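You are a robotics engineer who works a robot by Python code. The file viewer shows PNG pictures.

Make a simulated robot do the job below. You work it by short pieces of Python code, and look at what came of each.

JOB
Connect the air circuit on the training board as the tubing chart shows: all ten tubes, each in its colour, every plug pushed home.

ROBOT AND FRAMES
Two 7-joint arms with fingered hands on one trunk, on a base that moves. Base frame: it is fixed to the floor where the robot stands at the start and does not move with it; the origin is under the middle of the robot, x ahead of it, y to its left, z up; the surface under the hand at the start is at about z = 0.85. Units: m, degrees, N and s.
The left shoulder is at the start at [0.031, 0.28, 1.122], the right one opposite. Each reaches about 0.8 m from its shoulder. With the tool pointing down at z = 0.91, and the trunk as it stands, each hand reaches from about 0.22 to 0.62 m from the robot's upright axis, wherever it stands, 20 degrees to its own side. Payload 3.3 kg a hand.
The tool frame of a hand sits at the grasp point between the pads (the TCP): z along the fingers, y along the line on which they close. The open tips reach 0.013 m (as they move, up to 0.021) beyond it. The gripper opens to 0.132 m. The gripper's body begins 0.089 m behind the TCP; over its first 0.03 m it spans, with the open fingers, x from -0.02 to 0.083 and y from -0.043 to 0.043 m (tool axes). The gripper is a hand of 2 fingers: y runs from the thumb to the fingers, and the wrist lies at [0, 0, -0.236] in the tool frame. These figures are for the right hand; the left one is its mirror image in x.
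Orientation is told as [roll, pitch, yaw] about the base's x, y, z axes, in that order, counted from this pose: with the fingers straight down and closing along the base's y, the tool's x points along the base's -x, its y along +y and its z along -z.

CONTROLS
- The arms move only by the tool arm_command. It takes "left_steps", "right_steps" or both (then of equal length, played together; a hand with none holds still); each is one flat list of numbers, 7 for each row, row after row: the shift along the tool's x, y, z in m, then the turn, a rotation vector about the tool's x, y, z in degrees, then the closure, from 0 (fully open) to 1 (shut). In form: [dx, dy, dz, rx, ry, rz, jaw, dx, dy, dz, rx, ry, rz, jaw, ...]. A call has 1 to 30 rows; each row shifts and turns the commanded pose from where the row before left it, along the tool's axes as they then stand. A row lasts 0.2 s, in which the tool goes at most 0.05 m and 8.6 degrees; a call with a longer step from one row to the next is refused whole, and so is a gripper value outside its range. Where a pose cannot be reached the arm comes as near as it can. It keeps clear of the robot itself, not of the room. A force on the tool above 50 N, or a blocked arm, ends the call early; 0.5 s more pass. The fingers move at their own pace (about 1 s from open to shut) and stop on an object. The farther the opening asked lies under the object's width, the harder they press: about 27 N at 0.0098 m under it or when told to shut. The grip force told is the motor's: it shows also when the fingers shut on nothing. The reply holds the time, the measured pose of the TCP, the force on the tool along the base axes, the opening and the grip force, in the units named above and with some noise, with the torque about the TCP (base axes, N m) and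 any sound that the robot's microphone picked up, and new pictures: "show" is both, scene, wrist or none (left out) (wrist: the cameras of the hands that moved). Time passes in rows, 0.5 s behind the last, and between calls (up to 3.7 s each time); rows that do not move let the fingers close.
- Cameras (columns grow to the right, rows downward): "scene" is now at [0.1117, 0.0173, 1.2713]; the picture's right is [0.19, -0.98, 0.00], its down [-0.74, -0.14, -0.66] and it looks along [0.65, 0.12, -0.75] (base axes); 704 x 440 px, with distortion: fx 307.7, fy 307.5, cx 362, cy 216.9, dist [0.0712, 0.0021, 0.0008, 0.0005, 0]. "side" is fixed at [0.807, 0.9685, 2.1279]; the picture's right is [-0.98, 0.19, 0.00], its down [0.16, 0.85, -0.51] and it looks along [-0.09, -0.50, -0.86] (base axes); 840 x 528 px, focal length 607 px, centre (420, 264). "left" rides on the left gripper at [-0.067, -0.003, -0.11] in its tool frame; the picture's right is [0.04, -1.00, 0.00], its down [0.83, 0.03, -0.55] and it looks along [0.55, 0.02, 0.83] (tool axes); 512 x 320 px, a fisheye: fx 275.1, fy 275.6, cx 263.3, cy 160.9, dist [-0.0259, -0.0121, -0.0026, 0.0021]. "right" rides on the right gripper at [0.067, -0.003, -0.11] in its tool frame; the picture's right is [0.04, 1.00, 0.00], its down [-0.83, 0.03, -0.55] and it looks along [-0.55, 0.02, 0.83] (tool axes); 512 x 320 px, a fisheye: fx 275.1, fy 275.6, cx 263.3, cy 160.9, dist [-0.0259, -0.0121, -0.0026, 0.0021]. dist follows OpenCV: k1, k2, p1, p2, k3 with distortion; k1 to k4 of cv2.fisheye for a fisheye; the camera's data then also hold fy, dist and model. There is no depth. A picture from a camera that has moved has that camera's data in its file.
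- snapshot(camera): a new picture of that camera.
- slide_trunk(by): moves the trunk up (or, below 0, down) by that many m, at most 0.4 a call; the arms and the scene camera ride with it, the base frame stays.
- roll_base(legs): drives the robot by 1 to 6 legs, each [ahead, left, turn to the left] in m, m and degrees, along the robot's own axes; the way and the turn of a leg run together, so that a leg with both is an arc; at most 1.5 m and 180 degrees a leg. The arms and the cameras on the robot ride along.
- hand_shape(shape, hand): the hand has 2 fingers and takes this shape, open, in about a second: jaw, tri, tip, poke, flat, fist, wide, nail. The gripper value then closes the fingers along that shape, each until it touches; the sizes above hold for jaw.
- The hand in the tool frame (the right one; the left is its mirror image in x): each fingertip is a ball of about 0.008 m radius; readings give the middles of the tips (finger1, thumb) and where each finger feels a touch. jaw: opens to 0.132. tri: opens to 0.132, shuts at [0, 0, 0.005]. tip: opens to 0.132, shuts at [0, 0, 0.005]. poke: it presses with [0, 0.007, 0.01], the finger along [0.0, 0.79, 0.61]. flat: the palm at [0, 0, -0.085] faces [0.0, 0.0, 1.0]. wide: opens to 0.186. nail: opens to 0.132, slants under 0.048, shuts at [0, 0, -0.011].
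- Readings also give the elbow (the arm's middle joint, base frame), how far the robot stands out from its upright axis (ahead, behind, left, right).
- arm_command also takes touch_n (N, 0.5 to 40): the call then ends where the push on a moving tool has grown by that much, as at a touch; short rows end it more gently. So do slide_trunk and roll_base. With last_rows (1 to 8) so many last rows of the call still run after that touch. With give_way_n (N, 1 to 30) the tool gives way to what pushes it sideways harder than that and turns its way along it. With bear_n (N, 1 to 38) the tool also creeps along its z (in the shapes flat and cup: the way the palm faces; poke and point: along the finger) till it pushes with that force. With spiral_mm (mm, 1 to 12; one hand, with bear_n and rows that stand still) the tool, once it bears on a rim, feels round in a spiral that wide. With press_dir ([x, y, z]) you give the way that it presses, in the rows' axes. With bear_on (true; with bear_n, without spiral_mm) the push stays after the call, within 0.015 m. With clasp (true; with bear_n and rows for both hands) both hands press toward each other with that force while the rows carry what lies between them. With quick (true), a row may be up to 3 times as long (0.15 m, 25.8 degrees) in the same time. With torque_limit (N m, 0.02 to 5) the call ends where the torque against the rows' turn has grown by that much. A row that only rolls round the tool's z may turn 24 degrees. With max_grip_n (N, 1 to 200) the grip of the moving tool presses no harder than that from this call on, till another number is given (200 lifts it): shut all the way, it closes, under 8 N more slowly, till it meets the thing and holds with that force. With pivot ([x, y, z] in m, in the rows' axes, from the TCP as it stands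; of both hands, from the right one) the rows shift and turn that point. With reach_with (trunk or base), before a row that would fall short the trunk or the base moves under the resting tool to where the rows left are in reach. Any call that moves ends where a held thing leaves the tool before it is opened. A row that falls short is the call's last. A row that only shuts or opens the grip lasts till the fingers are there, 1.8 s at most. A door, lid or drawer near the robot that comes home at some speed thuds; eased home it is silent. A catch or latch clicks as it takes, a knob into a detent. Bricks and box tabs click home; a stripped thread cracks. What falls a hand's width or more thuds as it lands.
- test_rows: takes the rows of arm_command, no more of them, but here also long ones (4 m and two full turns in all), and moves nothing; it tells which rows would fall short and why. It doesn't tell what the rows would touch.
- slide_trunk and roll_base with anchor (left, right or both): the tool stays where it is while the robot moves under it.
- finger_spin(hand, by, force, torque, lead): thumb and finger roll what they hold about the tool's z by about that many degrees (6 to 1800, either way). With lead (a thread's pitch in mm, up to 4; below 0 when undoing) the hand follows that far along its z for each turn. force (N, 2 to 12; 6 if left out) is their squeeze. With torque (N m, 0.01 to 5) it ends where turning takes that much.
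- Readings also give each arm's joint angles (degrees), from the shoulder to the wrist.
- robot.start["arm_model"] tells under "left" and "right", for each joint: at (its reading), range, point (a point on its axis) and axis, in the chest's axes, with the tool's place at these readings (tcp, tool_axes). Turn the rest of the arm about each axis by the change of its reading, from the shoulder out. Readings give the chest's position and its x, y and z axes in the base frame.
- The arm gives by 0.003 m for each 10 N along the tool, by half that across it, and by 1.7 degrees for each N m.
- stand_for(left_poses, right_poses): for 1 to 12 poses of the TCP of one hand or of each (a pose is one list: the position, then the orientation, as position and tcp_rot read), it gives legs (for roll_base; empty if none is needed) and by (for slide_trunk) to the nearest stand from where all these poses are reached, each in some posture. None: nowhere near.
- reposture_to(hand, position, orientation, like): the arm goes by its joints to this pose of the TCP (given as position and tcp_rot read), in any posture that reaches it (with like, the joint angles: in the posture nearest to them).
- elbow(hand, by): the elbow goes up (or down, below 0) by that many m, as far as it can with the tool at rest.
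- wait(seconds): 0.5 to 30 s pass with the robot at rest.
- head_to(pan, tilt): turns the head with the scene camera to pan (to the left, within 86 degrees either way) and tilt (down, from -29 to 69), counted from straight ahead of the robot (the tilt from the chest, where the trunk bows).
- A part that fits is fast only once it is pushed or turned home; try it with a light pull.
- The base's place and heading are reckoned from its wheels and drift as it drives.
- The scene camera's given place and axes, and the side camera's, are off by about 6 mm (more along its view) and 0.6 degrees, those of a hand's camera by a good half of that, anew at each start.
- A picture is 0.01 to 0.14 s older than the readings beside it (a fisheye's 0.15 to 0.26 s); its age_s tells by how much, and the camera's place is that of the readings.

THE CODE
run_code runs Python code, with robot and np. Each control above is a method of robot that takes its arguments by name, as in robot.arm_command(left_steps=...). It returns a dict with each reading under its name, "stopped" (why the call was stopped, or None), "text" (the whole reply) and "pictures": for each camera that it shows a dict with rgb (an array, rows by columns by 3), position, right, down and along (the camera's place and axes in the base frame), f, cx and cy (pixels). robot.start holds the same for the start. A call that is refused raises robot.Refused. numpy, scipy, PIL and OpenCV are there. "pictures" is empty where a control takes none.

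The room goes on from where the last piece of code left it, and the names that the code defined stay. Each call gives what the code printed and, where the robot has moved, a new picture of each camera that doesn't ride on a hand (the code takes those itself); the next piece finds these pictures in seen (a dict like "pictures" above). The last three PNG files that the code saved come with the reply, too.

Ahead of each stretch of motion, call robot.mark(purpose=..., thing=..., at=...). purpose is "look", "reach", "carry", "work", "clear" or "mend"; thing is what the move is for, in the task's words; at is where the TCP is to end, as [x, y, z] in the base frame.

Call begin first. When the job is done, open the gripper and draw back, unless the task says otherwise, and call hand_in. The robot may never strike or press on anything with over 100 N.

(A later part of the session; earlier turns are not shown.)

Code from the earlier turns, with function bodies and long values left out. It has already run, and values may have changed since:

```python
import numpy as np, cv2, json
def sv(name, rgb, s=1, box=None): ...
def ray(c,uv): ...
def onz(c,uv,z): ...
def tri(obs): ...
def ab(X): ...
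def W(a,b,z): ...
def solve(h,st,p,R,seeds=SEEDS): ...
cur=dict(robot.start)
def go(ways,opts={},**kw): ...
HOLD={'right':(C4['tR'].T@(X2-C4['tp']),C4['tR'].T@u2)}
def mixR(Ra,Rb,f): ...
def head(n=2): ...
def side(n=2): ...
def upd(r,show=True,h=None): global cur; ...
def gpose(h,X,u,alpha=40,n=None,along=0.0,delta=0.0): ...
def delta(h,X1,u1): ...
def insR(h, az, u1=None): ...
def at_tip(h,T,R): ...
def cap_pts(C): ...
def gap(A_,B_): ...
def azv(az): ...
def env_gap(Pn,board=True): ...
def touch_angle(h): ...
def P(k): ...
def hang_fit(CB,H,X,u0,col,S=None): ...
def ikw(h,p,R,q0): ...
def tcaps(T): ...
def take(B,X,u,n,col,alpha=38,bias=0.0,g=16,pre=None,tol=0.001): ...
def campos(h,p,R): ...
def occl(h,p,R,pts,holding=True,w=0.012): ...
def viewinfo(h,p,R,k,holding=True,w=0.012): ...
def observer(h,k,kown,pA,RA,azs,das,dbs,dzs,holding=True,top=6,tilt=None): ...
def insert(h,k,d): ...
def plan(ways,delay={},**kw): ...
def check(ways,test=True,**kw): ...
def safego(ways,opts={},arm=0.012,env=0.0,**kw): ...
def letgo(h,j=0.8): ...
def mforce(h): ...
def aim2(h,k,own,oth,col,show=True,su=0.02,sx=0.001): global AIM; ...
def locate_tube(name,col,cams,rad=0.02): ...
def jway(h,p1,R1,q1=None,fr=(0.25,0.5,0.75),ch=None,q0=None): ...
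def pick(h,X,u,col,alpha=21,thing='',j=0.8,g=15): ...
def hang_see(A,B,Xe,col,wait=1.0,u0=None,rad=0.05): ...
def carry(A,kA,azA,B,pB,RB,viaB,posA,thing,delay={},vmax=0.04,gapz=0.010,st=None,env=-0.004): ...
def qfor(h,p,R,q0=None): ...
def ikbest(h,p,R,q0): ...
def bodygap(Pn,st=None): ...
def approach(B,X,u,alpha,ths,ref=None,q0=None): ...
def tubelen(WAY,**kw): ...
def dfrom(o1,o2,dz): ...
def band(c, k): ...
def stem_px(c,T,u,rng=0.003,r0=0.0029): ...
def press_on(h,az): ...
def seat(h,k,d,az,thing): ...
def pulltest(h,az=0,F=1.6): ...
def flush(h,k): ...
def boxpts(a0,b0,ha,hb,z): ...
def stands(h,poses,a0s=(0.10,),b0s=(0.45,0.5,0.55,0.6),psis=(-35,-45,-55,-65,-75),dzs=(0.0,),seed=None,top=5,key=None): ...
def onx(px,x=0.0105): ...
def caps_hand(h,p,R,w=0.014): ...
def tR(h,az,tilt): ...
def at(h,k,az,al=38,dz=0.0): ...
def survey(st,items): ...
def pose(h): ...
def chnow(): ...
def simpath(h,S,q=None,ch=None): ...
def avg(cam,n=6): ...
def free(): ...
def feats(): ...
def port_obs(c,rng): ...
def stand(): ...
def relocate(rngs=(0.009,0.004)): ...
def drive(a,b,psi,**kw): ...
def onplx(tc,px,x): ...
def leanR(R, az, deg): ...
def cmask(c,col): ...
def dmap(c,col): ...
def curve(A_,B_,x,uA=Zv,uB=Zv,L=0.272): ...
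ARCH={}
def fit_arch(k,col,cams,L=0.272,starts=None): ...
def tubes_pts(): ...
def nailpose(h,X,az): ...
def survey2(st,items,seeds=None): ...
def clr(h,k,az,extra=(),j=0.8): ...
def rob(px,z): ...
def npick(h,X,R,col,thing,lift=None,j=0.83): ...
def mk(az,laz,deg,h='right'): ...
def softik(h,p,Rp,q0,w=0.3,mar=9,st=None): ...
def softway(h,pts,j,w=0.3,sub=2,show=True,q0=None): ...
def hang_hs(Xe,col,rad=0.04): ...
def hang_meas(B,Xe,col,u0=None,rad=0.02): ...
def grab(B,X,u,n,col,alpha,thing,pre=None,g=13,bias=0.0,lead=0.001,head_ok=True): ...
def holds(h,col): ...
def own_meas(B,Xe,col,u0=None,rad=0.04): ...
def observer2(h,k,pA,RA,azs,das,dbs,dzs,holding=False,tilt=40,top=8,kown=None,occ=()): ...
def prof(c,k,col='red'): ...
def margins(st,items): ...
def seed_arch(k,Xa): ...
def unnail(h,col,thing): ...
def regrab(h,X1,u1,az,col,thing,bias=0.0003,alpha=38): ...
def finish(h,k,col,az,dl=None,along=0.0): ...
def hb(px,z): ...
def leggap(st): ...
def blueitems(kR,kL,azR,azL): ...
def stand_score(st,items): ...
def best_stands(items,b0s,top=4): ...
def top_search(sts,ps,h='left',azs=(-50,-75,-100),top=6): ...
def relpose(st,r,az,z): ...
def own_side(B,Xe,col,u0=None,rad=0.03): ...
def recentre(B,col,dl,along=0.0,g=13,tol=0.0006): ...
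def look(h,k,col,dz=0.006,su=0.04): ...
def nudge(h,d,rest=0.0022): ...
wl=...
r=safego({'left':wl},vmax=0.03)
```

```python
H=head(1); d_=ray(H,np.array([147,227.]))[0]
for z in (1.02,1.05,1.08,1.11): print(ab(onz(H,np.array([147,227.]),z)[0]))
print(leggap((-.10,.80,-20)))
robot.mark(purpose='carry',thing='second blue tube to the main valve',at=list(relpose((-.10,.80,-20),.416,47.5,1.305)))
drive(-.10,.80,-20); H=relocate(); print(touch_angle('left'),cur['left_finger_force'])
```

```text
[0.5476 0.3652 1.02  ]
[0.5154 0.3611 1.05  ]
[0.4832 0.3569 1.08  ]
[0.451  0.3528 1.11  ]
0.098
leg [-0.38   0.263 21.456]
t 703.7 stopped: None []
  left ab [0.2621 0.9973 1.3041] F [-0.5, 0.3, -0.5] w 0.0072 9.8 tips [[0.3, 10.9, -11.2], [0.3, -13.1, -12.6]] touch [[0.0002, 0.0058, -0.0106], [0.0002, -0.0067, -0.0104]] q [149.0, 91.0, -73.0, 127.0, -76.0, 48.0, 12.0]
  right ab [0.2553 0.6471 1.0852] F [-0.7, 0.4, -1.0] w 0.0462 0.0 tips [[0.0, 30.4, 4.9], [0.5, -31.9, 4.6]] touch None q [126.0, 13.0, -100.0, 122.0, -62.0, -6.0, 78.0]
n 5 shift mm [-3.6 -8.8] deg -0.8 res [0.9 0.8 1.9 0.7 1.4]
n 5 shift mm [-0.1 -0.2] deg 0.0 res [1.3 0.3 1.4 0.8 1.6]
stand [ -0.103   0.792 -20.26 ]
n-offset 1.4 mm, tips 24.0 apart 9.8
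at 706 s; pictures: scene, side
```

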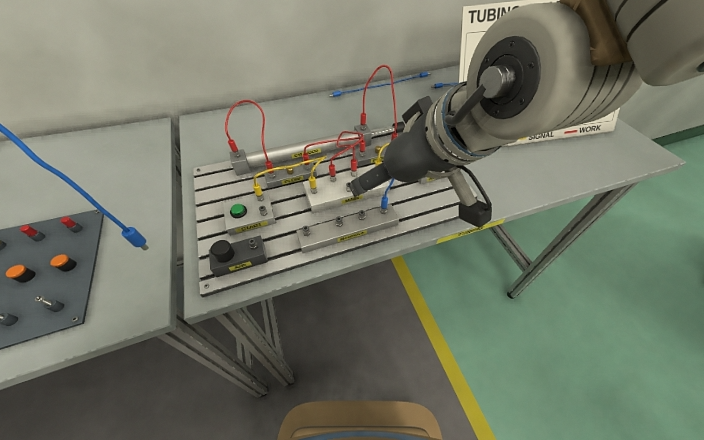

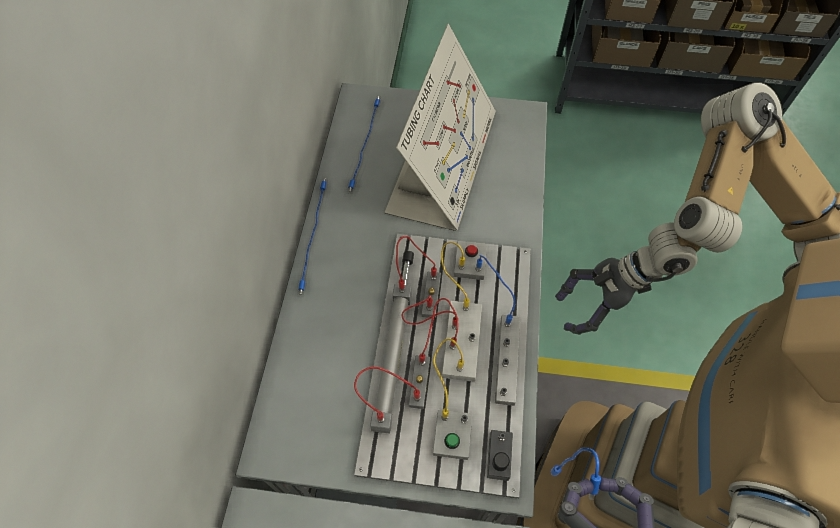

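```python
H=head(2); S_=side(2); X0,e=tri([(H,np.array([134,237.])),(S_,np.array([556,470.]))]); print(ab(X0),e,'offset',ab(X0-pose('left')[0]))
st=stand(); p0,R0=pose('left')
for tgt,az,laz,dg in [(W(.345,.785,1.28),-72,-60,35),(W(.345,.785,1.28),-72,-45,28),(W(.36,.76,1.28),-72,-50,30)]:
    wl=softway('left',[((p0+tgt)/2+W(.01,0,0),mixR(R0,mk(az,laz,dg,'left'),.5)),(tgt,mk(az,laz,dg,'left'))],1.0)
    res=check({'left':wl},vmax=0.03)
```

```text
[0.2649 0.9315 1.0731] [array([-1.1,  0.8]), array([-0.4, -0.7])] offset [ 0.0004 -0.0564 -0.2302]
[0.315 0.886 1.292] z [ 0.27 -0.76 -0.6 ] x [ 0.03 -0.61  0.79] [139, 68, -80, 121, -69, 32, 19]
[0.345 0.785 1.28 ] z [ 0.28 -0.66 -0.69] x [ 0.11 -0.69  0.71] [136, 44, -86, 108, -68, 22, 26]
left q [135.  44. -85. 108. -68.  22.  26.] ikerr 0.0 {'chart': (0.564, 9), 'table': (0.372, 0), 'wall': (0.5, 9), 'parts': (0.354, 6), 'tubes': (0.321, 9)}
arm-arm 0.19 at 9 of 10 end 0.19
   ['every row is in reach']
[0.315 0.886 1.292] z [ 0.29 -0.73 -0.62] x [ 0.01 -0.65  0.76] [141, 66, -80, 121, -71, 31, 19]
[0.345 0.785 1.28 ] z [ 0.35 -0.58 -0.74] x [ 0.09 -0.76  0.64] [139, 39, -87, 106, -73, 21, 26]
left q [141.  39. -89. 107. -71.  22.  26.] ikerr 0.0 {'chart': (0.565, 9), 'table': (0.372, 0), 'wall': (0.504, 9), 'parts': (0.353, 6), 'tubes': (0.322, 9)}
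arm-arm 0.186 at 9 of 10 end 0.186
   ['every row is in reach']
[0.322 0.874 1.292] z [ 0.28 -0.74 -0.61] x [ 0.02 -0.63  0.77] [139, 65, -81, 120, -69, 29, 19]
[0.36 0.76 1.28] z [ 0.34 -0.62 -0.71] x [ 0.1  -0.73  0.68] [136, 36, -88, 103, -69, 18, 25]
left q [137.  37. -89. 103. -68.  18.  26.] ikerr 0.0 {'chart': (0.537, 10), 'table': (0.372, 0), 'wall': (0.489, 10), 'parts': (0.356, 6), 'tubes': (0.311, 10)}
arm-arm 0.178 at 10 of 11 end 0.178
   ['every row is in reach']
at 706 s; pictures: scene, side
```

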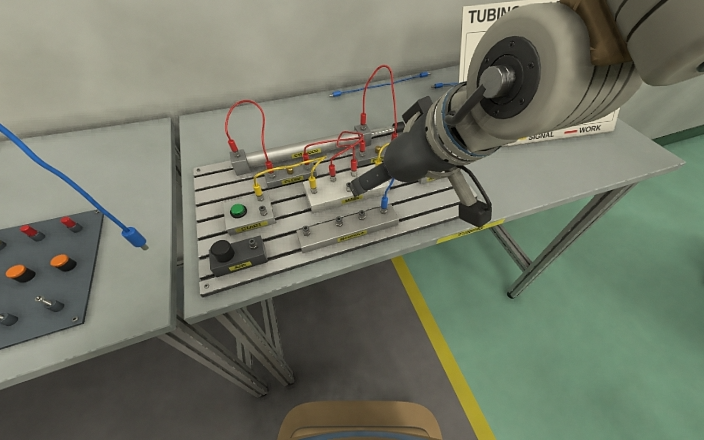

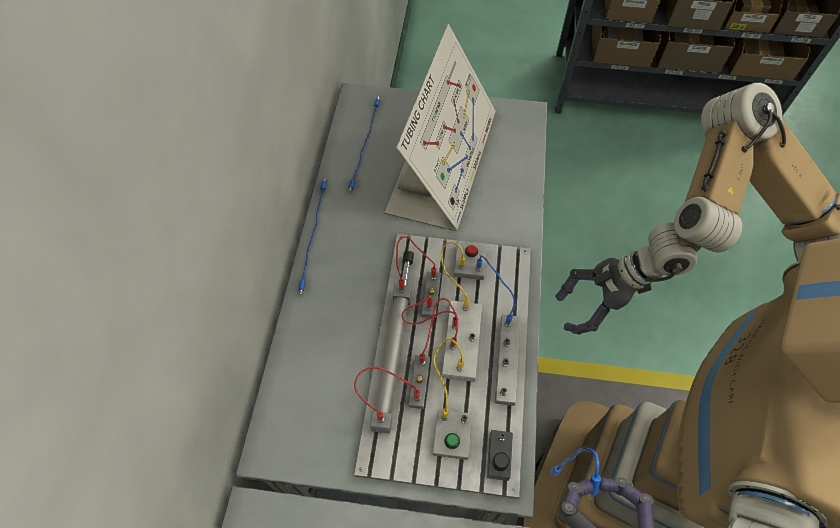

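```python
tgt=W(.34,.755,1.285); Rt=mk(-72,-50,30,'left')
wl=softway('left',[((p0+tgt)/2+W(.01,0,0),mixR(R0,Rt,.5)),(tgt,Rt)],1.0)
Xe=tgt+W(.018,-.048,-.25); Rr=tR('right',18,35); pr=Xe-Rr[:,2]*0.05-azv(18)*0.015
robot.mark(purpose='reach',thing='free plug of the second blue tube',at=list(pr))
r=safego({'left':wl,'right':[(pr,Rr,0.65)]},vmax=0.025)
if r:
    upd(robot.wait(seconds=1.0),False); X0=hang_hs(Xe,'blue'); X1,u1=own_side('right',X0,'blue')
```

```text
[0.312 0.871 1.294] z [ 0.27 -0.74 -0.61] x [ 0.01 -0.64  0.77] [140, 64, -80, 121, -69, 31, 20]
[0.34  0.755 1.285] z [ 0.32 -0.62 -0.71] x [ 0.09 -0.73  0.68] [138, 36, -87, 104, -69, 20, 28]
left q [139.  36. -88. 105. -68.  20.  28.] ikerr 0.0 {'chart': (0.544, 11), 'table': (0.372, 0), 'wall': (0.507, 11), 'parts': (0.359, 6), 'tubes': (0.321, 11)}
right q [ 119.    1. -100.   99.  -60.   -5.   64.] ikerr 0.0 {'chart': (0.401, 5), 'table': (0.212, 11), 'wall': (0.547, 11), 'parts': (0.163, 11), 'tubes': (0.109, 5)}
arm-arm 0.093 at 11 of 12 end 0.093
   ['every row is in reach']
t 708.7 stopped: None []
  left ab [0.341  0.7648 1.2865] F [0.9, -0.8, -0.3] w 0.0069 10.5 tips [[0.3, 10.9, -11.2], [0.3, -13.1, -12.6]] touch [[0.0, 0.0075, -0.0104], [0.0004, -0.0066, -0.01]] q [138.0, 36.0, -85.0, 105.0, -71.0, 20.0, 29.0]
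  right ab [0.3168 0.7038 1.078 ] F [-0.6, -0.2, -0.4] w 0.0462 0.1 tips [[0.0, 30.4, 4.9], [0.5, -31.9, 4.6]] touch None q [122.0, 0.0, -101.0, 100.0, -58.0, -4.0, 66.0]
   meas-cmd left [ 0.1 -0.7  0.9] [-0.05  0.06  0.05]
   meas-cmd right [0.  0.3 0.4] [-0.09  0.21 -0.05]
  err left [ 0.1 -0.7  0.9] 0.09
  err right [0.  0.3 0.4] 0.23
[0.3516 0.7036 1.0355] [array([ 0.5, -0.4]), array([0. , 0.5])]
own [0.353  0.7057 1.0427] [-0.0423  0.0129 -0.999 ]
at 710 s; pictures: scene, side, a.png
```

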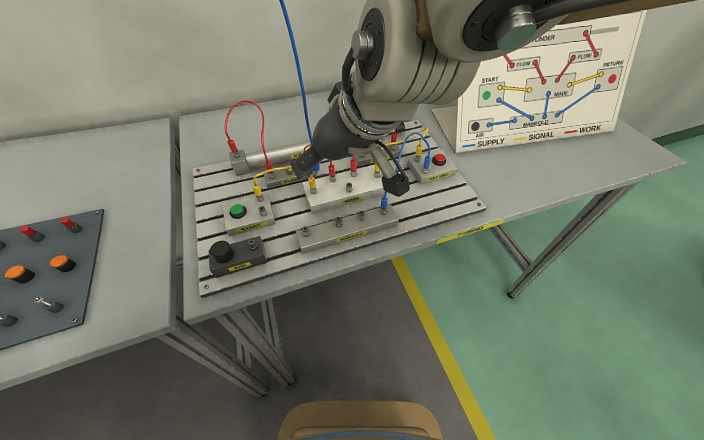

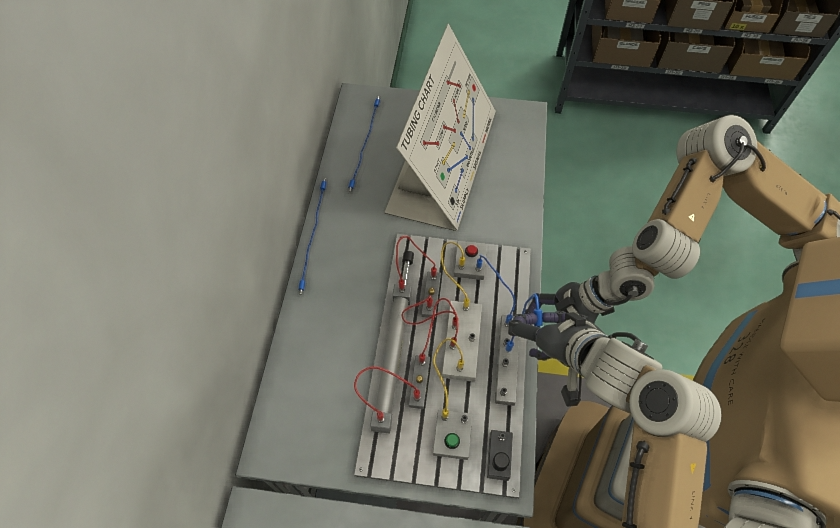

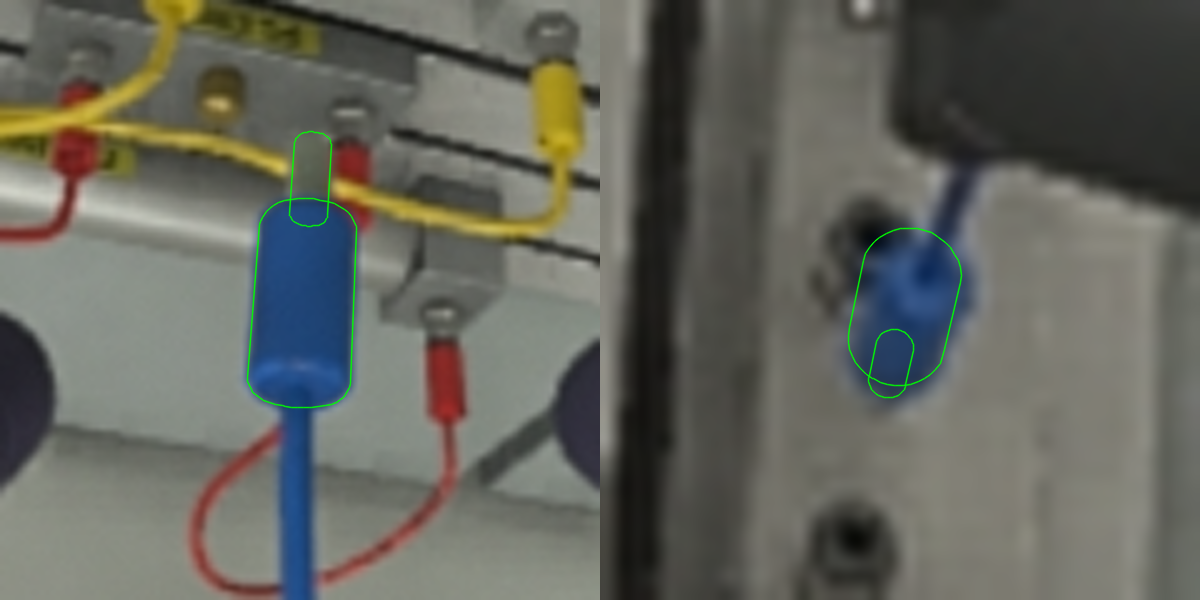

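```python
n=azv(18); n=n-(n@u1)*u1; n/=np.linalg.norm(n)
ok=grab('right',X1,u1,n,'blue',35,'free plug of the second blue tube',bias=-0.001,lead=0,head_ok=False); print(ok,cur['right_finger_force'],delta('right',*HOLD['right']))
```

```text
t 711.2 stopped: None []
  right ab [0.3482 0.7166 1.0487] F [-0.2, -1.2, 0.4] w 0.0263 0.1 tips [[0.4, 19.0, 3.7], [0.3, -20.2, 4.2]] touch None q [116.0, -5.0, -104.0, 88.0, -55.0, -2.0, 59.0]
   meas-cmd right [-0.1  1.3  0. ] [-0.01  0.05 -0.17]
  err right [-0.   1.1 -0.4] 0.2
right in tool [-0.1 -1.2  4.2] alpha 34.6 side -0.1 delta -0.5 ahead -0.9 tip [13.6 -1.3 24. ]
delta by head -0.2 [array([-0.2,  0.2]), array([-0. ,  0.1])]
shift [ 1.2  0.  -0.8]
t 713.9 stopped: None []
  right ab [0.35   0.7153 1.0465] F [0.0, -0.8, -0.3] w 0.0102 12.9 tips [[0.7, 12.4, 4.9], [0.0, -11.5, 4.6]] touch [[0.0013, 0.0073, 0.0038], [0.0, -0.0067, 0.004]] q [116.0, -4.0, -104.0, 88.0, -55.0, -2.0, 59.0]
   meas-cmd right [ 0.3  0.8 -0.6] [-0.02  0.04 -0.25]
right in tool [-1.   0.7  3.5] alpha 33.8 side -0.5 delta -0.1 ahead -2.0 tip [12.4  0.5 23.5]
n-offset -0.7 mm, tips 23.9 apart
True 12.9 (np.float64(0.4), np.float64(1.8))
at 714 s; pictures: scene, side, b.png
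```

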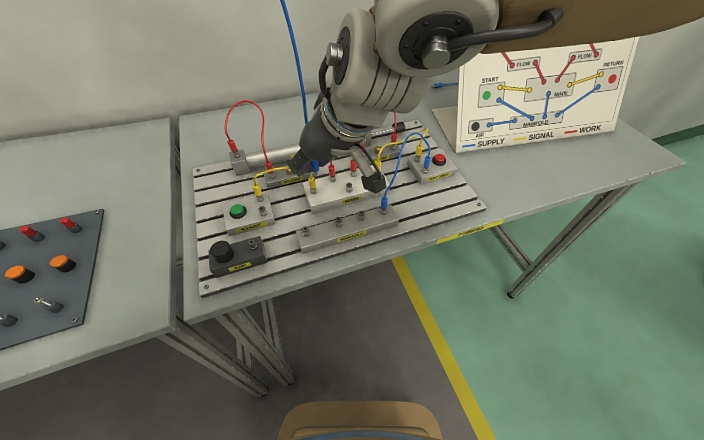

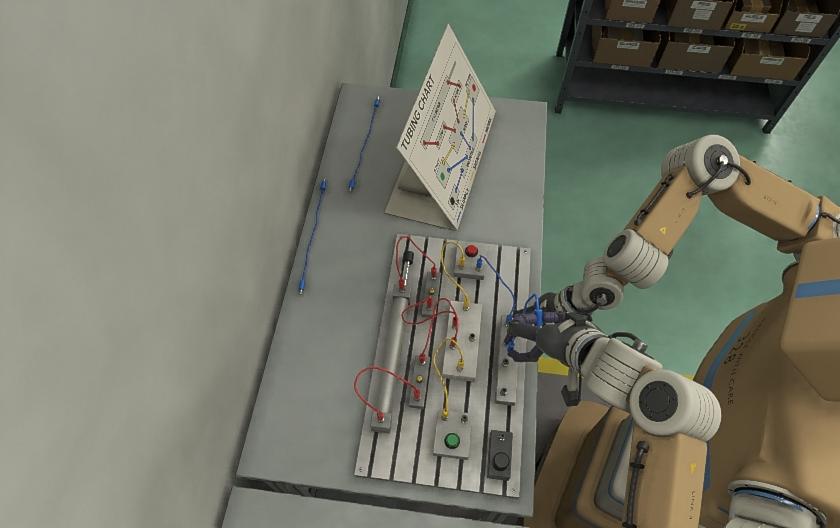

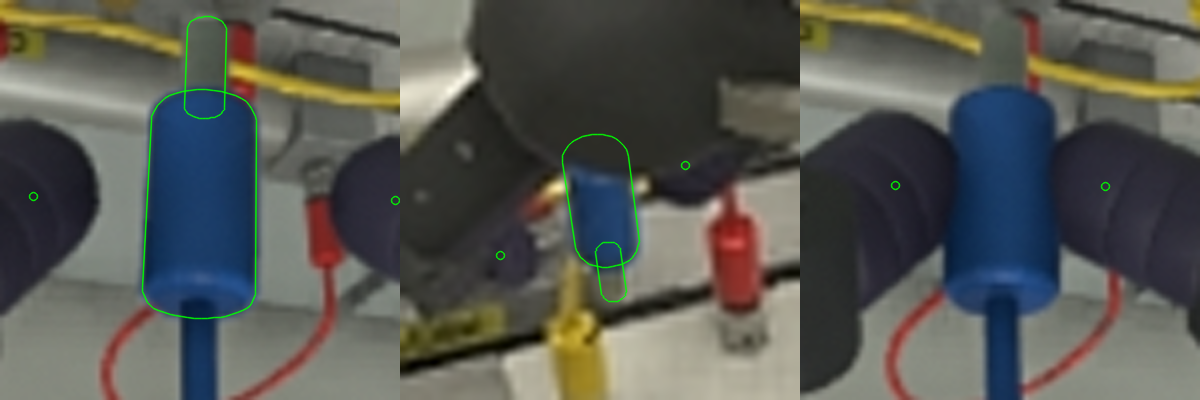

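```python
def seesaw(top,azT=30,fw=0.07,azL=-70,zl=1.015,midL=(0.04,0.075),show=True):
    pr0,Rr0=pose('right'); pl0,Rl0=pose('left'); RT=tR('right',azT,15); low=np.r_[(top+azv(azT)*fw)[:2],zl]; RLo=tR('left',azL,52)
    wr=softway('right',[(pr0+(top-pr0)*np.array([.75,.75,.3]),mixR(Rr0,RT,.35)),(pr0+(top-pr0)*np.array([1,1,.7]),mixR(Rr0,RT,.7)),(top,RT,0.6)],1.0,show=show)
    m1=pl0+(low-pl0)*0.35+W(*midL,0); m2=pl0+(low-pl0)*0.75+W(midL[0]*.8,midL[1]*.8,0)
    wl=softway('left',[(m1,mixR(Rl0,RLo,.35)),(m2,mixR(Rl0,RLo,.75)),(low,RLo,2)],1.0,show=show)
    return {'left':wl,'right':wr}
WAY=seesaw(W(.29,.655,1.232)); res=check(WAY,vmax=0.025); tubelen(WAY,vmax=0.025)
```

```text
[0.305 0.668 1.102] z [ 0.46  0.16 -0.88] x [-0.82 -0.31 -0.48] [125, 3, -100, 96, -62, 8, 58]
[0.29  0.655 1.176] z [ 0.46  0.18 -0.87] x [-0.79 -0.35 -0.49] [133, 7, -96, 94, -65, 19, 53]
[0.29  0.655 1.232] z [ 0.38  0.18 -0.91] x [-0.8  -0.43 -0.42] [141, 1, -100, 76, -68, 37, 38]
[0.384 0.807 1.191] z [ 0.29 -0.55 -0.78] x [ 0.21 -0.76  0.62] [128, 46, -92, 110, -68, 15, 24]
[0.38  0.766 1.083] z [ 0.19 -0.59 -0.78] x [ 0.24 -0.74  0.62] [112, 44, -96, 111, -56, 4, 22]
[0.351 0.69  1.015] z [ 0.26 -0.74 -0.62] x [ 0.21 -0.59  0.78] [94, 39, -98, 117, -35, -23, 18]
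left q [ 90.  39. -93. 117. -39. -23.  17.] ikerr 0.0 {'chart': (0.4, 15), 'table': (0.152, 15), 'wall': (0.461, 8), 'parts': (0.103, 15), 'tubes': (0.088, 15)}
right q [ 142.    1. -102.   77.  -66.   38.   40.] ikerr 0.0 {'chart': (0.4, 0), 'table': (0.185, 0), 'wall': (0.524, 0), 'parts': (0.136, 0), 'tubes': (0.113, 0)}
arm-arm 0.08 at 0 of 16 end 0.13
   ['every row is in reach']
tube span now 0.236 max 0.236
at 714 s; pictures: scene, side
```

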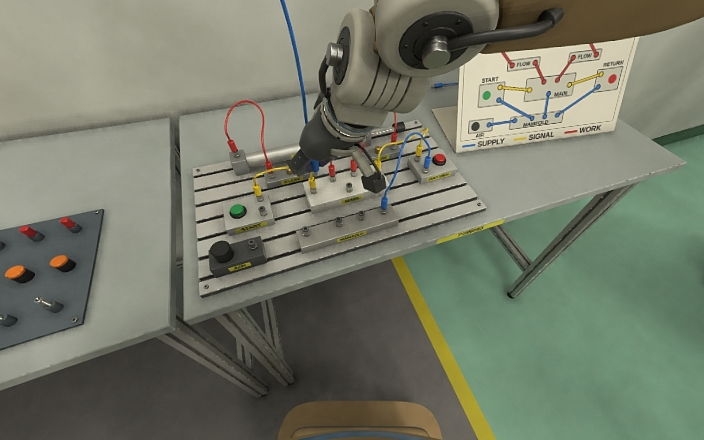

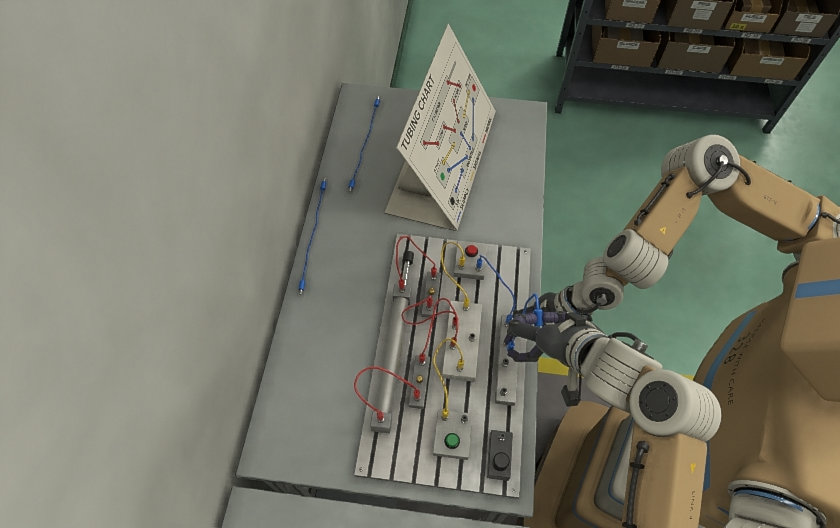

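```python
robot.mark(purpose='carry',thing='second blue tube, turning it for the regrip',at=list(WAY['left'][-1][0]))
r=go(WAY,vmax=0.025)
im,C=holds('right','blue'); print(delta('right',*HOLD['right'])); im2,C2=holds('left','blue'); sv('a.png',np.hstack([im,im2]))
```

```text
t 717.6 stopped: None []
  left ab [0.3525 0.7    1.0148] F [0.4, 0.2, 0.7] w 0.0071 9.5 tips [[0.3, 10.9, -11.2], [0.3, -13.1, -12.6]] touch [[0.0, 0.006, -0.0105], [0.0, -0.0074, -0.01]] q [95.0, 39.0, -99.0, 119.0, -35.0, -23.0, 19.0]
  right ab [0.2914 0.6624 1.2341] F [0.0, 0.2, 0.3] w 0.0102 12.9 tips [[0.7, 12.4, 4.9], [0.0, -11.5, 4.6]] touch [[0.0004, 0.0066, 0.0044], [-0.0004, -0.006, 0.0036]] q [141.0, 2.0, -99.0, 76.0, -70.0, 37.0, 38.0]
   meas-cmd left [0.8 1.2 0.2] [ 0.01  0.17 -0.26]
   meas-cmd right [ 1.9  0.2 -0.4] [0.04 0.24 0.05]
  err left [ 1.   2.2 -0.7] 0.33
  err right [ 1.8 -1.   0.1] 0.37
right in tool [-0.3  0.7  2.6] alpha 33.3 side -1.3 delta -1.2 ahead -2.4 tip [12.9  0.1 22.7]
n-offset -0.1 mm, tips 23.9 apart 12.9
(np.float64(-0.6), np.float64(2.2))
left in tool [ -1.3  -1.9 -10.3] alpha 94.5 side -0.6 delta -15.4 ahead 2.5 tip [-25.3  -2.2 -12.2]
n-offset 1.7 mm, tips 24.0 apart 9.5
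at 718 s; pictures: scene, side, a.png
```

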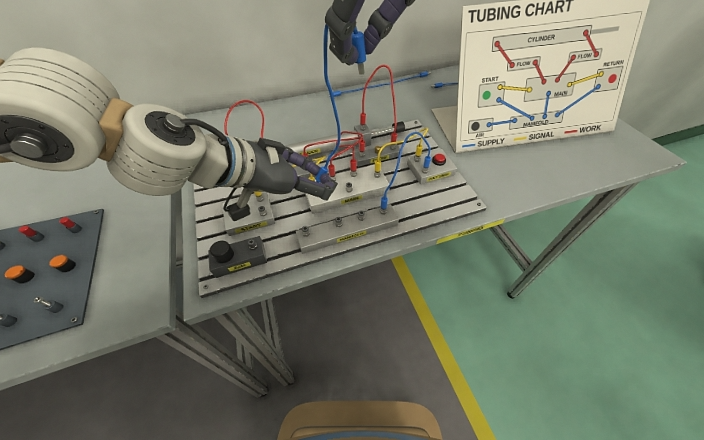

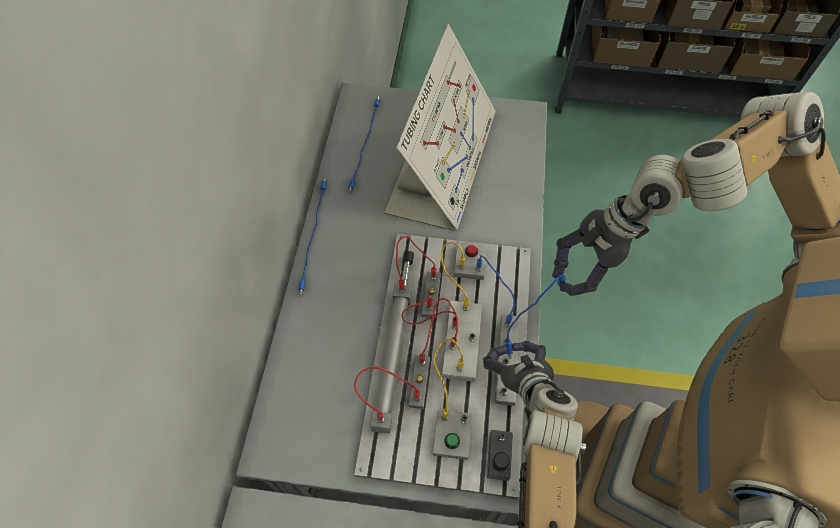

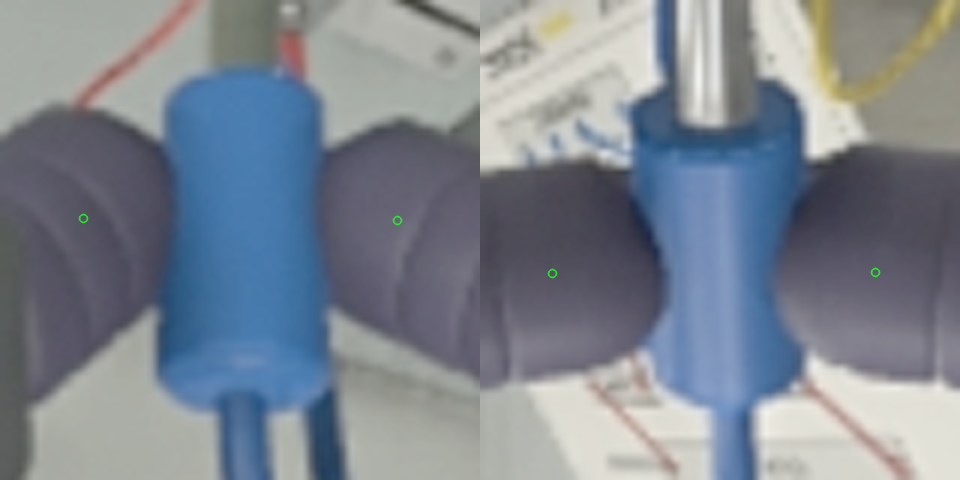

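```python
Xe=unnail('left','blue','lower plug of the second blue tube'); upd(robot.wait(seconds=0.8),False); X1,u1=own_meas('left',Xe,'blue'); print(touch_angle('right'),cur['right_finger_force'])
```

```text
own [0.3199 0.7008 1.0184] [-0.4081  0.0102 -0.9129]
n-offset -0.6 mm, tips 23.9 apart 13.3
at 723 s; pictures: scene, side, a.png
```

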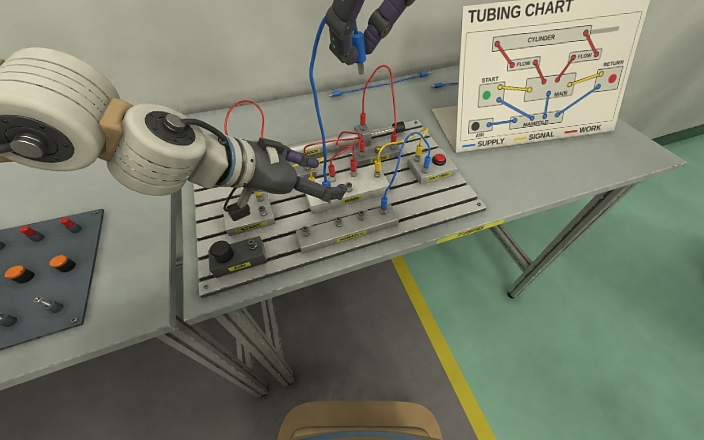

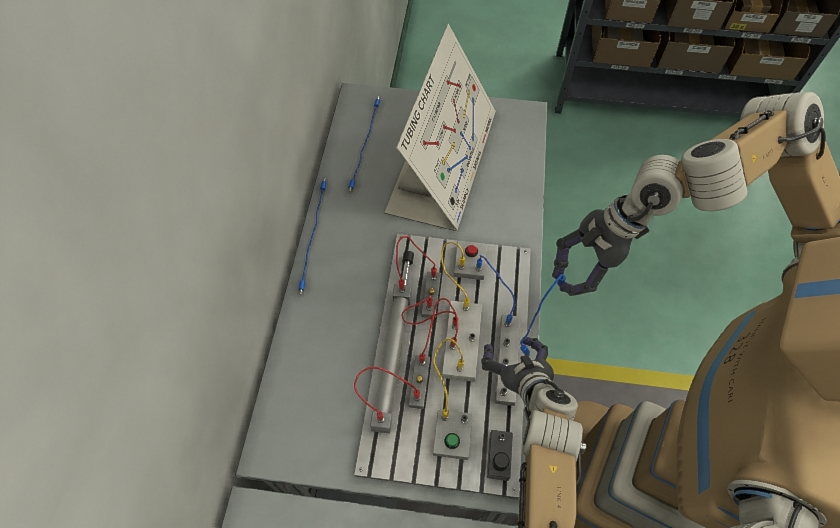

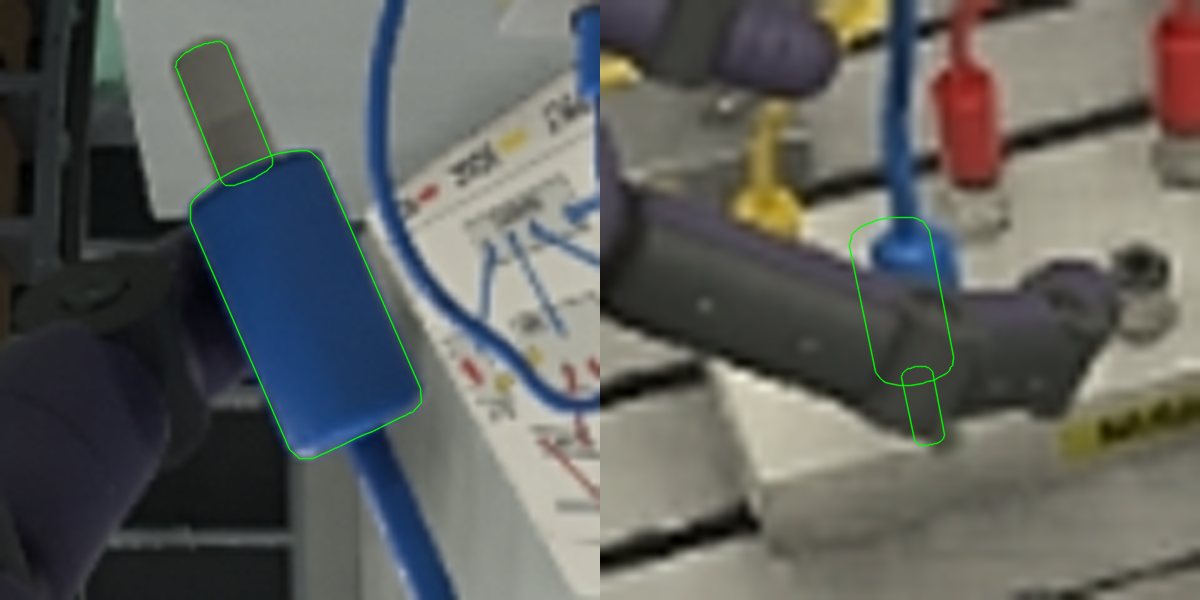

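```python
print(cur.get('left_touch')); p0,R0=pose('left'); print('in tool',(R0.T@(X1-p0)*1000).round(1),R0.T@u1,cur['left_fingertips'])
for az in(-60,-70,-80):
    n=azv(az); n=n-(n@u1)*u1; n/=np.linalg.norm(n); pg,Rg=gpose('left',X1,u1,38,n=n)
    print(az); check({'left':[((p0+pg)/2,mixR(R0,Rg,.5),0.6),(pg,Rg,0.8)]},vmax=0.025)
```

```text
None
in tool [ -8.6  27.2 -17.1] [-0.8055  0.3766  0.4576] [[-0.0003, 0.0372, 0.0041], [-0.0002, -0.0377, 0.0051]]
-60
left q [101.  29. -92. 100. -58.  10.  42.] ikerr 0.0 {'chart': (0.402, 0), 'table': (0.149, 2), 'wall': (0.483, 0), 'parts': (0.103, 3), 'tubes': (0.072, 0)}
arm-arm 0.095 at 6 of 7 end 0.095
   ['every row is in reach']
-70
left q [ 99.  31. -92.  97. -55.  16.  30.] ikerr 0.0 {'chart': (0.402, 0), 'table': (0.15, 1), 'wall': (0.478, 5), 'parts': (0.103, 2), 'tubes': (0.072, 0)}
arm-arm 0.109 at 5 of 6 end 0.109
   ['every row is in reach']
-80
left q [ 97.  31. -92.  92. -54.  24.  18.] ikerr 0.0 {'chart': (0.402, 0), 'table': (0.149, 2), 'wall': (0.457, 6), 'parts': (0.102, 3), 'tubes': (0.072, 0)}
arm-arm 0.121 at 6 of 7 end 0.121
   ['every row is in reach']
at 723 s; pictures: scene, side
```

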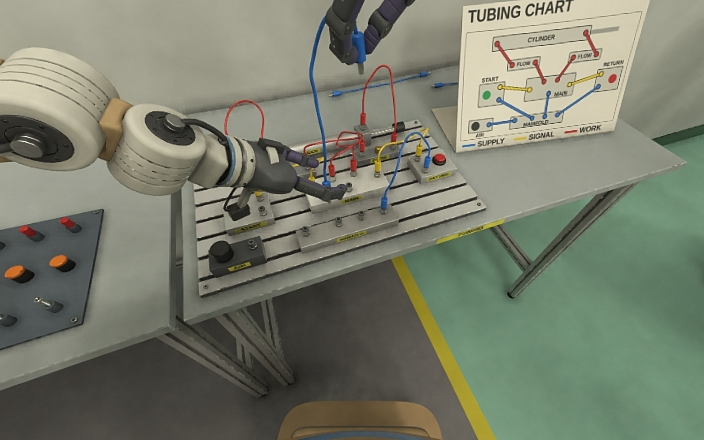

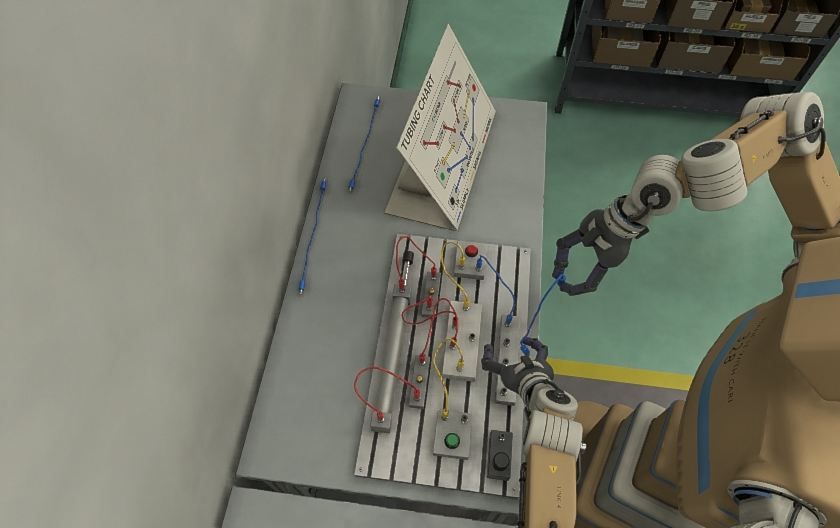

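```python
ok=regrab('left',X1,u1,-70,'blue','lower plug of the second blue tube',bias=-0.0004); print(ok,cur['left_finger_force'],delta('left',*HOLD['left']))
```

```text
t 724.2 stopped: None []
  left ab [0.3206 0.7112 1.024 ] F [0.1, -0.6, 0.6] w 0.0272 0.0 tips [[1.1, 18.8, 4.1], [-0.1, -20.8, 3.8]] touch None q [102.0, 31.0, -95.0, 100.0, -52.0, 16.0, 33.0]
   meas-cmd left [-1.9 -2.1  1.3] [-0.24 -0.06  0.47]
  err left [-1.9 -2.1  1.3] 0.53
left in tool [-1.7 -1.8  6.1] alpha 37.6 side -0.0 delta -0.8 ahead 1.7 tip [-16.4  -1.8  25.1]
delta by head 0.7 [array([-0., -0.]), array([ 0., -0.])]
shift [-1.   0.  -0.8]
t 726.8 stopped: None []
  left ab [0.3185 0.7111 1.0233] F [0.9, -0.1, 0.1] w 0.009 12.5 tips [[0.6, 13.0, 4.5], [0.3, -10.4, 4.7]] touch [[0.0013, 0.0075, 0.0047], [0.0011, -0.0046, 0.0044]] q [102.0, 32.0, -95.0, 100.0, -52.0, 16.0, 33.0]
   meas-cmd left [-0.9 -2.7  0.5] [-0.23 -0.05  0.36]
left in tool [-0.2  0.7  6.8] alpha 37.9 side -1.0 delta 0.8 ahead 1.4 tip [-15.    0.3  25.8]
n-offset 0.6 mm, tips 23.4 apart
True 12.5 (np.float64(0.8), np.float64(-2.1))
at 727 s; pictures: scene, side, b.png
```

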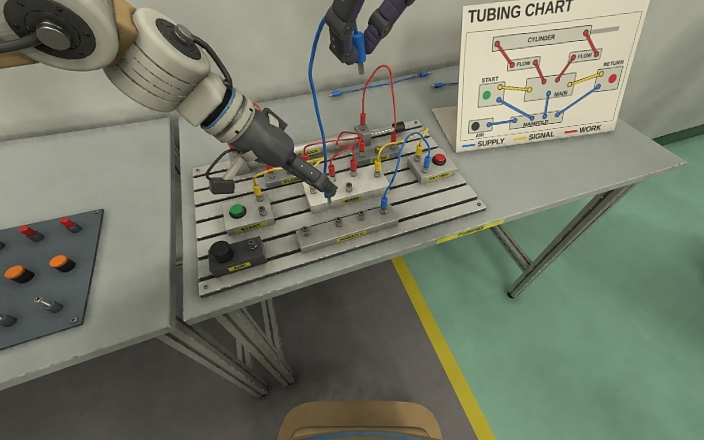

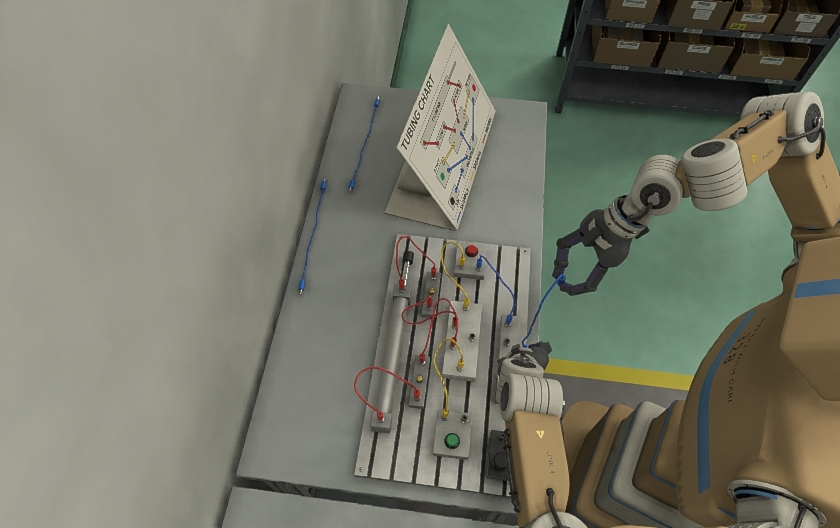

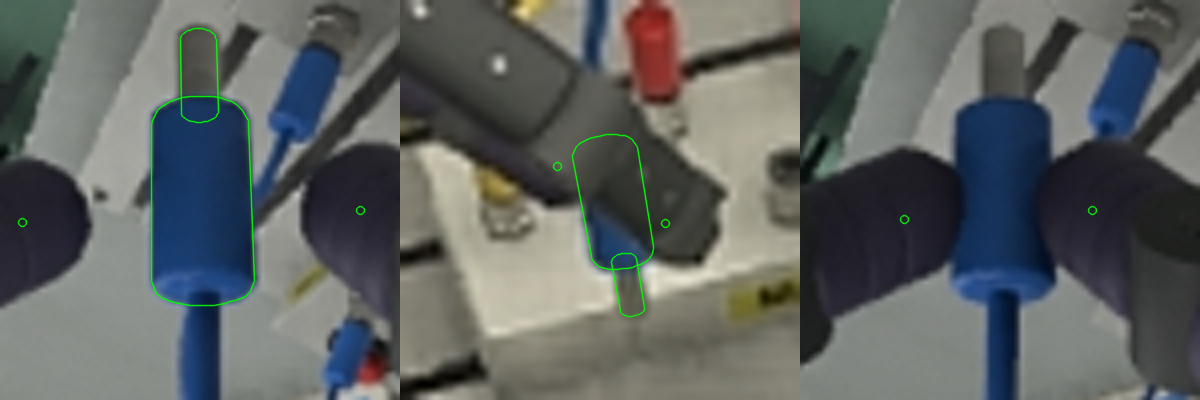

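```python
im,C=holds('right','blue'); ST=tuple(stand())+(0.1,)
for az in (-10,-5,0,5,15):
    RA=insR('right',az); pA=at_tip('right',P('VP')+[0,0,0.010],RA); s=solve('right',ST,pA,RA,seeds=[np.array([100,10,-115,90,-40,-10,50.])])
    print(az,env_gap(cap_pts(caps_hand('right',pA-[0,0,.022],RA,0.022))),(round(s[0][0]),s[0][1].round()) if s else None)
azA=0; RA=insR('right',azA); pA=at_tip('right',P('VP')+[0,0,0.010],RA)
obs=observer2('left','VP',pA,RA,[-60,-70,-80,-90],[-0.04,-0.025,-0.01,0.005,0.02],[0.07,0.085,0.10,0.115],[0.03,0.045,0.06],holding=True)
```

```text
right in tool [-0.6  0.7  3. ] alpha 33.5 side -1.3 delta -0.7 ahead -2.2 tip [12.7  0.1 23.1]
n-offset -0.1 mm, tips 23.9 apart 13.6
-10 {'chart': 0.2821778682429172, 'table': 0.05298210452606995, 'wall': 0.45159270807125645, 'parts': 0.00786645579006511, 'tubes': 0.019348187038778678} (10, array([ 91., -13., -93.,  56., -68., -28.,  57.]))
-5 {'chart': 0.2800546985890523, 'table': 0.05298210452606995, 'wall': 0.4534223510112682, 'parts': 0.008155052133169438, 'tubes': 0.021127367647640165} (13, array([ 92., -10., -94.,  60., -66., -26.,  52.]))
0 {'chart': 0.2774627659967459, 'table': 0.05298210452606995, 'wall': 0.45527659826160083, 'parts': 0.008316649374625484, 'tubes': 0.020099343966482986} (16, array([ 91.,  -7., -94.,  63., -63., -25.,  47.]))
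5 {'chart': 0.2738760533597095, 'table': 0.05298210452606995, 'wall': 0.4548325290494937, 'parts': 0.008348019795009013, 'tubes': 0.015827906334609333} (18, array([ 91.,  -5., -93.,  65., -61., -23.,  41.]))
15 {'chart': 0.2676673273568029, 'table': 0.05298210452606995, 'wall': 0.45094385247545604, 'parts': 0.008020196108135284, 'tubes': 0.00833080958429307} (22, array([ 91.,  -1., -93.,  66., -57., -18.,  29.]))
0 (-60, 0.02, 0.1, 0.045) [0.03, 0.023, 0.031] {'clear': 0.006, 'dist': 0.23, 'az': -79.0, 'el': -25.0, 'off': 19.0} sep 79 m 30
1 (-80, 0.02, 0.085, 0.06) [0.027, 0.025, 0.019] {'clear': 0.005, 'dist': 0.233, 'az': -90.0, 'el': -29.0, 'off': 15.0} sep 90 m 31
2 (-60, 0.02, 0.1, 0.06) [0.034, 0.033, 0.031] {'clear': 0.011, 'dist': 0.237, 'az': -79.0, 'el': -28.0, 'off': 21.0} sep 79 m 29
3 (-60, 0.02, 0.115, 0.045) [0.045, 0.015, 0.03] {'clear': 0.005, 'dist': 0.244, 'az': -80.0, 'el': -24.0, 'off': 20.0} sep 80 m 31
4 (-70, 0.02, 0.1, 0.06) [0.038, 0.035, 0.025] {'clear': 0.008, 'dist': 0.242, 'az': -85.0, 'el': -28.0, 'off': 17.0} sep 85 m 31
5 (-60, 0.005, 0.1, 0.06) [0.03, 0.04, 0.035] {'clear': 0.008, 'dist': 0.24, 'az': -75.0, 'el': -28.0, 'off': 17.0} sep 75 m 29
6 (-60, 0.02, 0.115, 0.06) [0.047, 0.026, 0.03] {'clear': 0.01, 'dist': 0.25, 'az': -80.0, 'el': -27.0, 'off': 20.0} sep 80 m 29
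7 (-70, 0.02, 0.115, 0.06) [0.051, 0.028, 0.024] {'clear': 0.005, 'dist': 0.256, 'az': -85.0, 'el': -26.0, 'off': 16.0} sep 85 m 31
at 727 s; pictures: none, as the robot has not moved
```

```python
def pluggap(WAY,**kw):
    rows,S=plan(WAY,**kw); TP=tubes_pts()
    for h in S:
        g=[gap(np.c_[[p+R@(HOLD[h][0]+HOLD[h][1]*s) for s in(-.012,0,.012,.024)],np.full(4,.006)],TP) for p,R,j in S[h]]; print(h,'held plug gap %.3f at %d, end %.3f'%(min(g),np.argmin(g),g[-1]))
pB,RB=obs[4]; pr0,Rr0=pose('right'); pl0,Rl0=pose('left')
WAY={'right':[(W(.335,.645,1.11),mixR(Rr0,RA,.6),1.0),(pA+W(-.008,0,.05),RA,1.0),(pA,RA,1.0)],'left':[(W(.39,.755,1.03),mixR(Rl0,RB,.6),1.0),(pB+W(-.003,.008,.012),RB,1.0),(pB,RB,1.0)]}
res=check(WAY,vmax=0.025); tubelen(WAY,vmax=0.025); pluggap(WAY,vmax=0.025)
```

```text
left q [ 93.  36. -94.  92. -50.  -3.   8.] ikerr 0.0 {'chart': (0.409, 14), 'table': (0.121, 14), 'wall': (0.404, 14), 'parts': (0.071, 14), 'tubes': (0.035, 14)}
right q [  95.   -9. -106.   62.  -56.  -15.   53.] ikerr 0.0 {'chart': (0.288, 14), 'table': (0.075, 14), 'wall': (0.456, 14), 'parts': (0.023, 14), 'tubes': (0.027, 14)}
arm-arm 0.04 at 14 of 15 end 0.04
   ['every row is in reach']
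tube span now 0.212 max 0.212
right held plug gap 0.034 at 14, end 0.034
left held plug gap 0.023 at 14, end 0.023
at 727 s; pictures: scene, side
```

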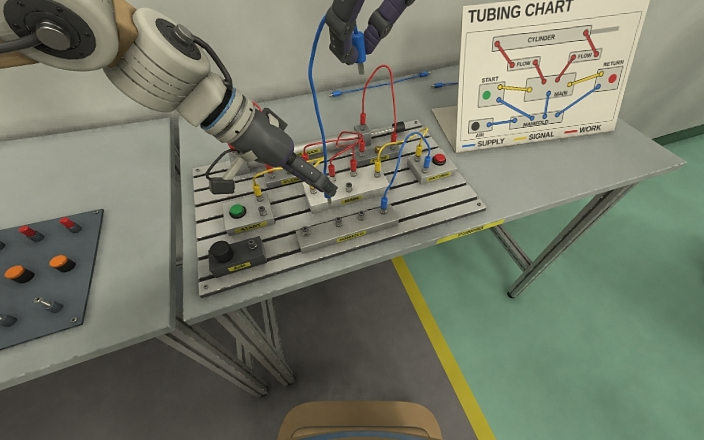

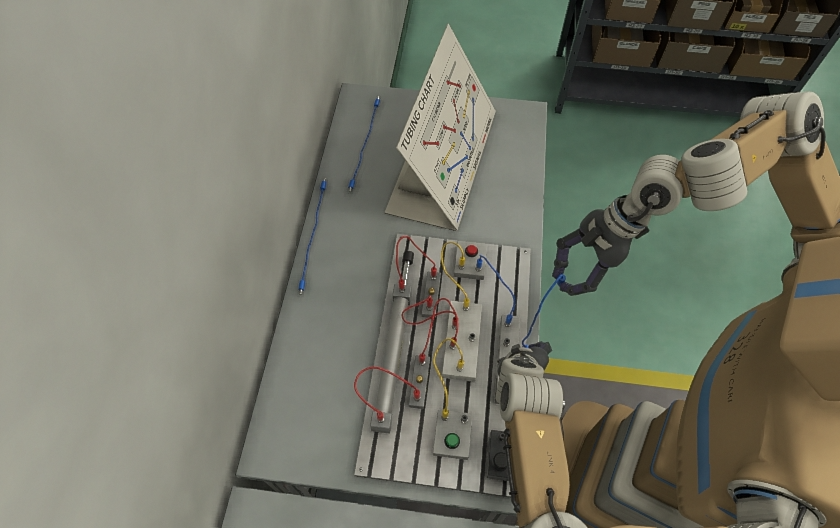

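```python
robot.mark(purpose='carry',thing='second blue tube to the main valve supply port',at=list(pA))
r=go(WAY,vmax=0.025); d=look('right','VP','blue')
```

```text
t 730.3 stopped: None []
  left ab [0.4379 0.7469 0.9869] F [0.1, 0.1, -0.7] w 0.009 13.0 tips [[0.6, 13.0, 4.5], [-1.0, -10.4, 3.4]] touch [[0.0008, 0.0075, 0.0054], [0.0005, -0.0044, 0.0054]] q [99.0, 35.0, -103.0, 95.0, -44.0, -1.0, 12.0]
  right ab [0.4177 0.6438 0.9417] F [-0.1, -0.1, 0.0] w 0.0102 13.6 tips [[0.7, 12.4, 4.9], [0.0, -11.5, 4.6]] touch [[-0.0008, 0.0079, 0.0042], [-0.0001, -0.006, 0.0044]] q [101.0, -11.0, -117.0, 66.0, -50.0, -9.0, 63.0]
   meas-cmd right [1.2 1.2 1.5] [0.04 0.03 0.01]
   meas-cmd left [-1.6 -1.9  0.9] [ 0.03 -0.26  0.05]
  err right [1.2 1.2 1.7] 0.04
  err left [-0.4  0.2  0.2] 0.45
right in tool [-1.1  0.6  3.8] alpha 30.4 side -0.4 delta 0.2 ahead -1.7 tip [11.1  0.4 24.6]
right across by sleeve -4.0 by stem -4.1 scores 0.88 0.84 tilt seen 1.0 mm per pic px 0.056
   by height [-3.2 -3.9 -9.8]
left across by sleeve -7.0 by stem -8.7 scores 0.94 0.53 tilt seen 3.3 mm per pic px 0.075
offset (a,b,z) mm [-6.7 -3.9 -7.1] port [0.4155 0.6314 0.9071] tilt [ 0.054  0.015 -0.998]
n-offset 0.4 mm, tips 23.9 apart 13.6
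at 732 s; pictures: scene, side, a.png, b.png
```

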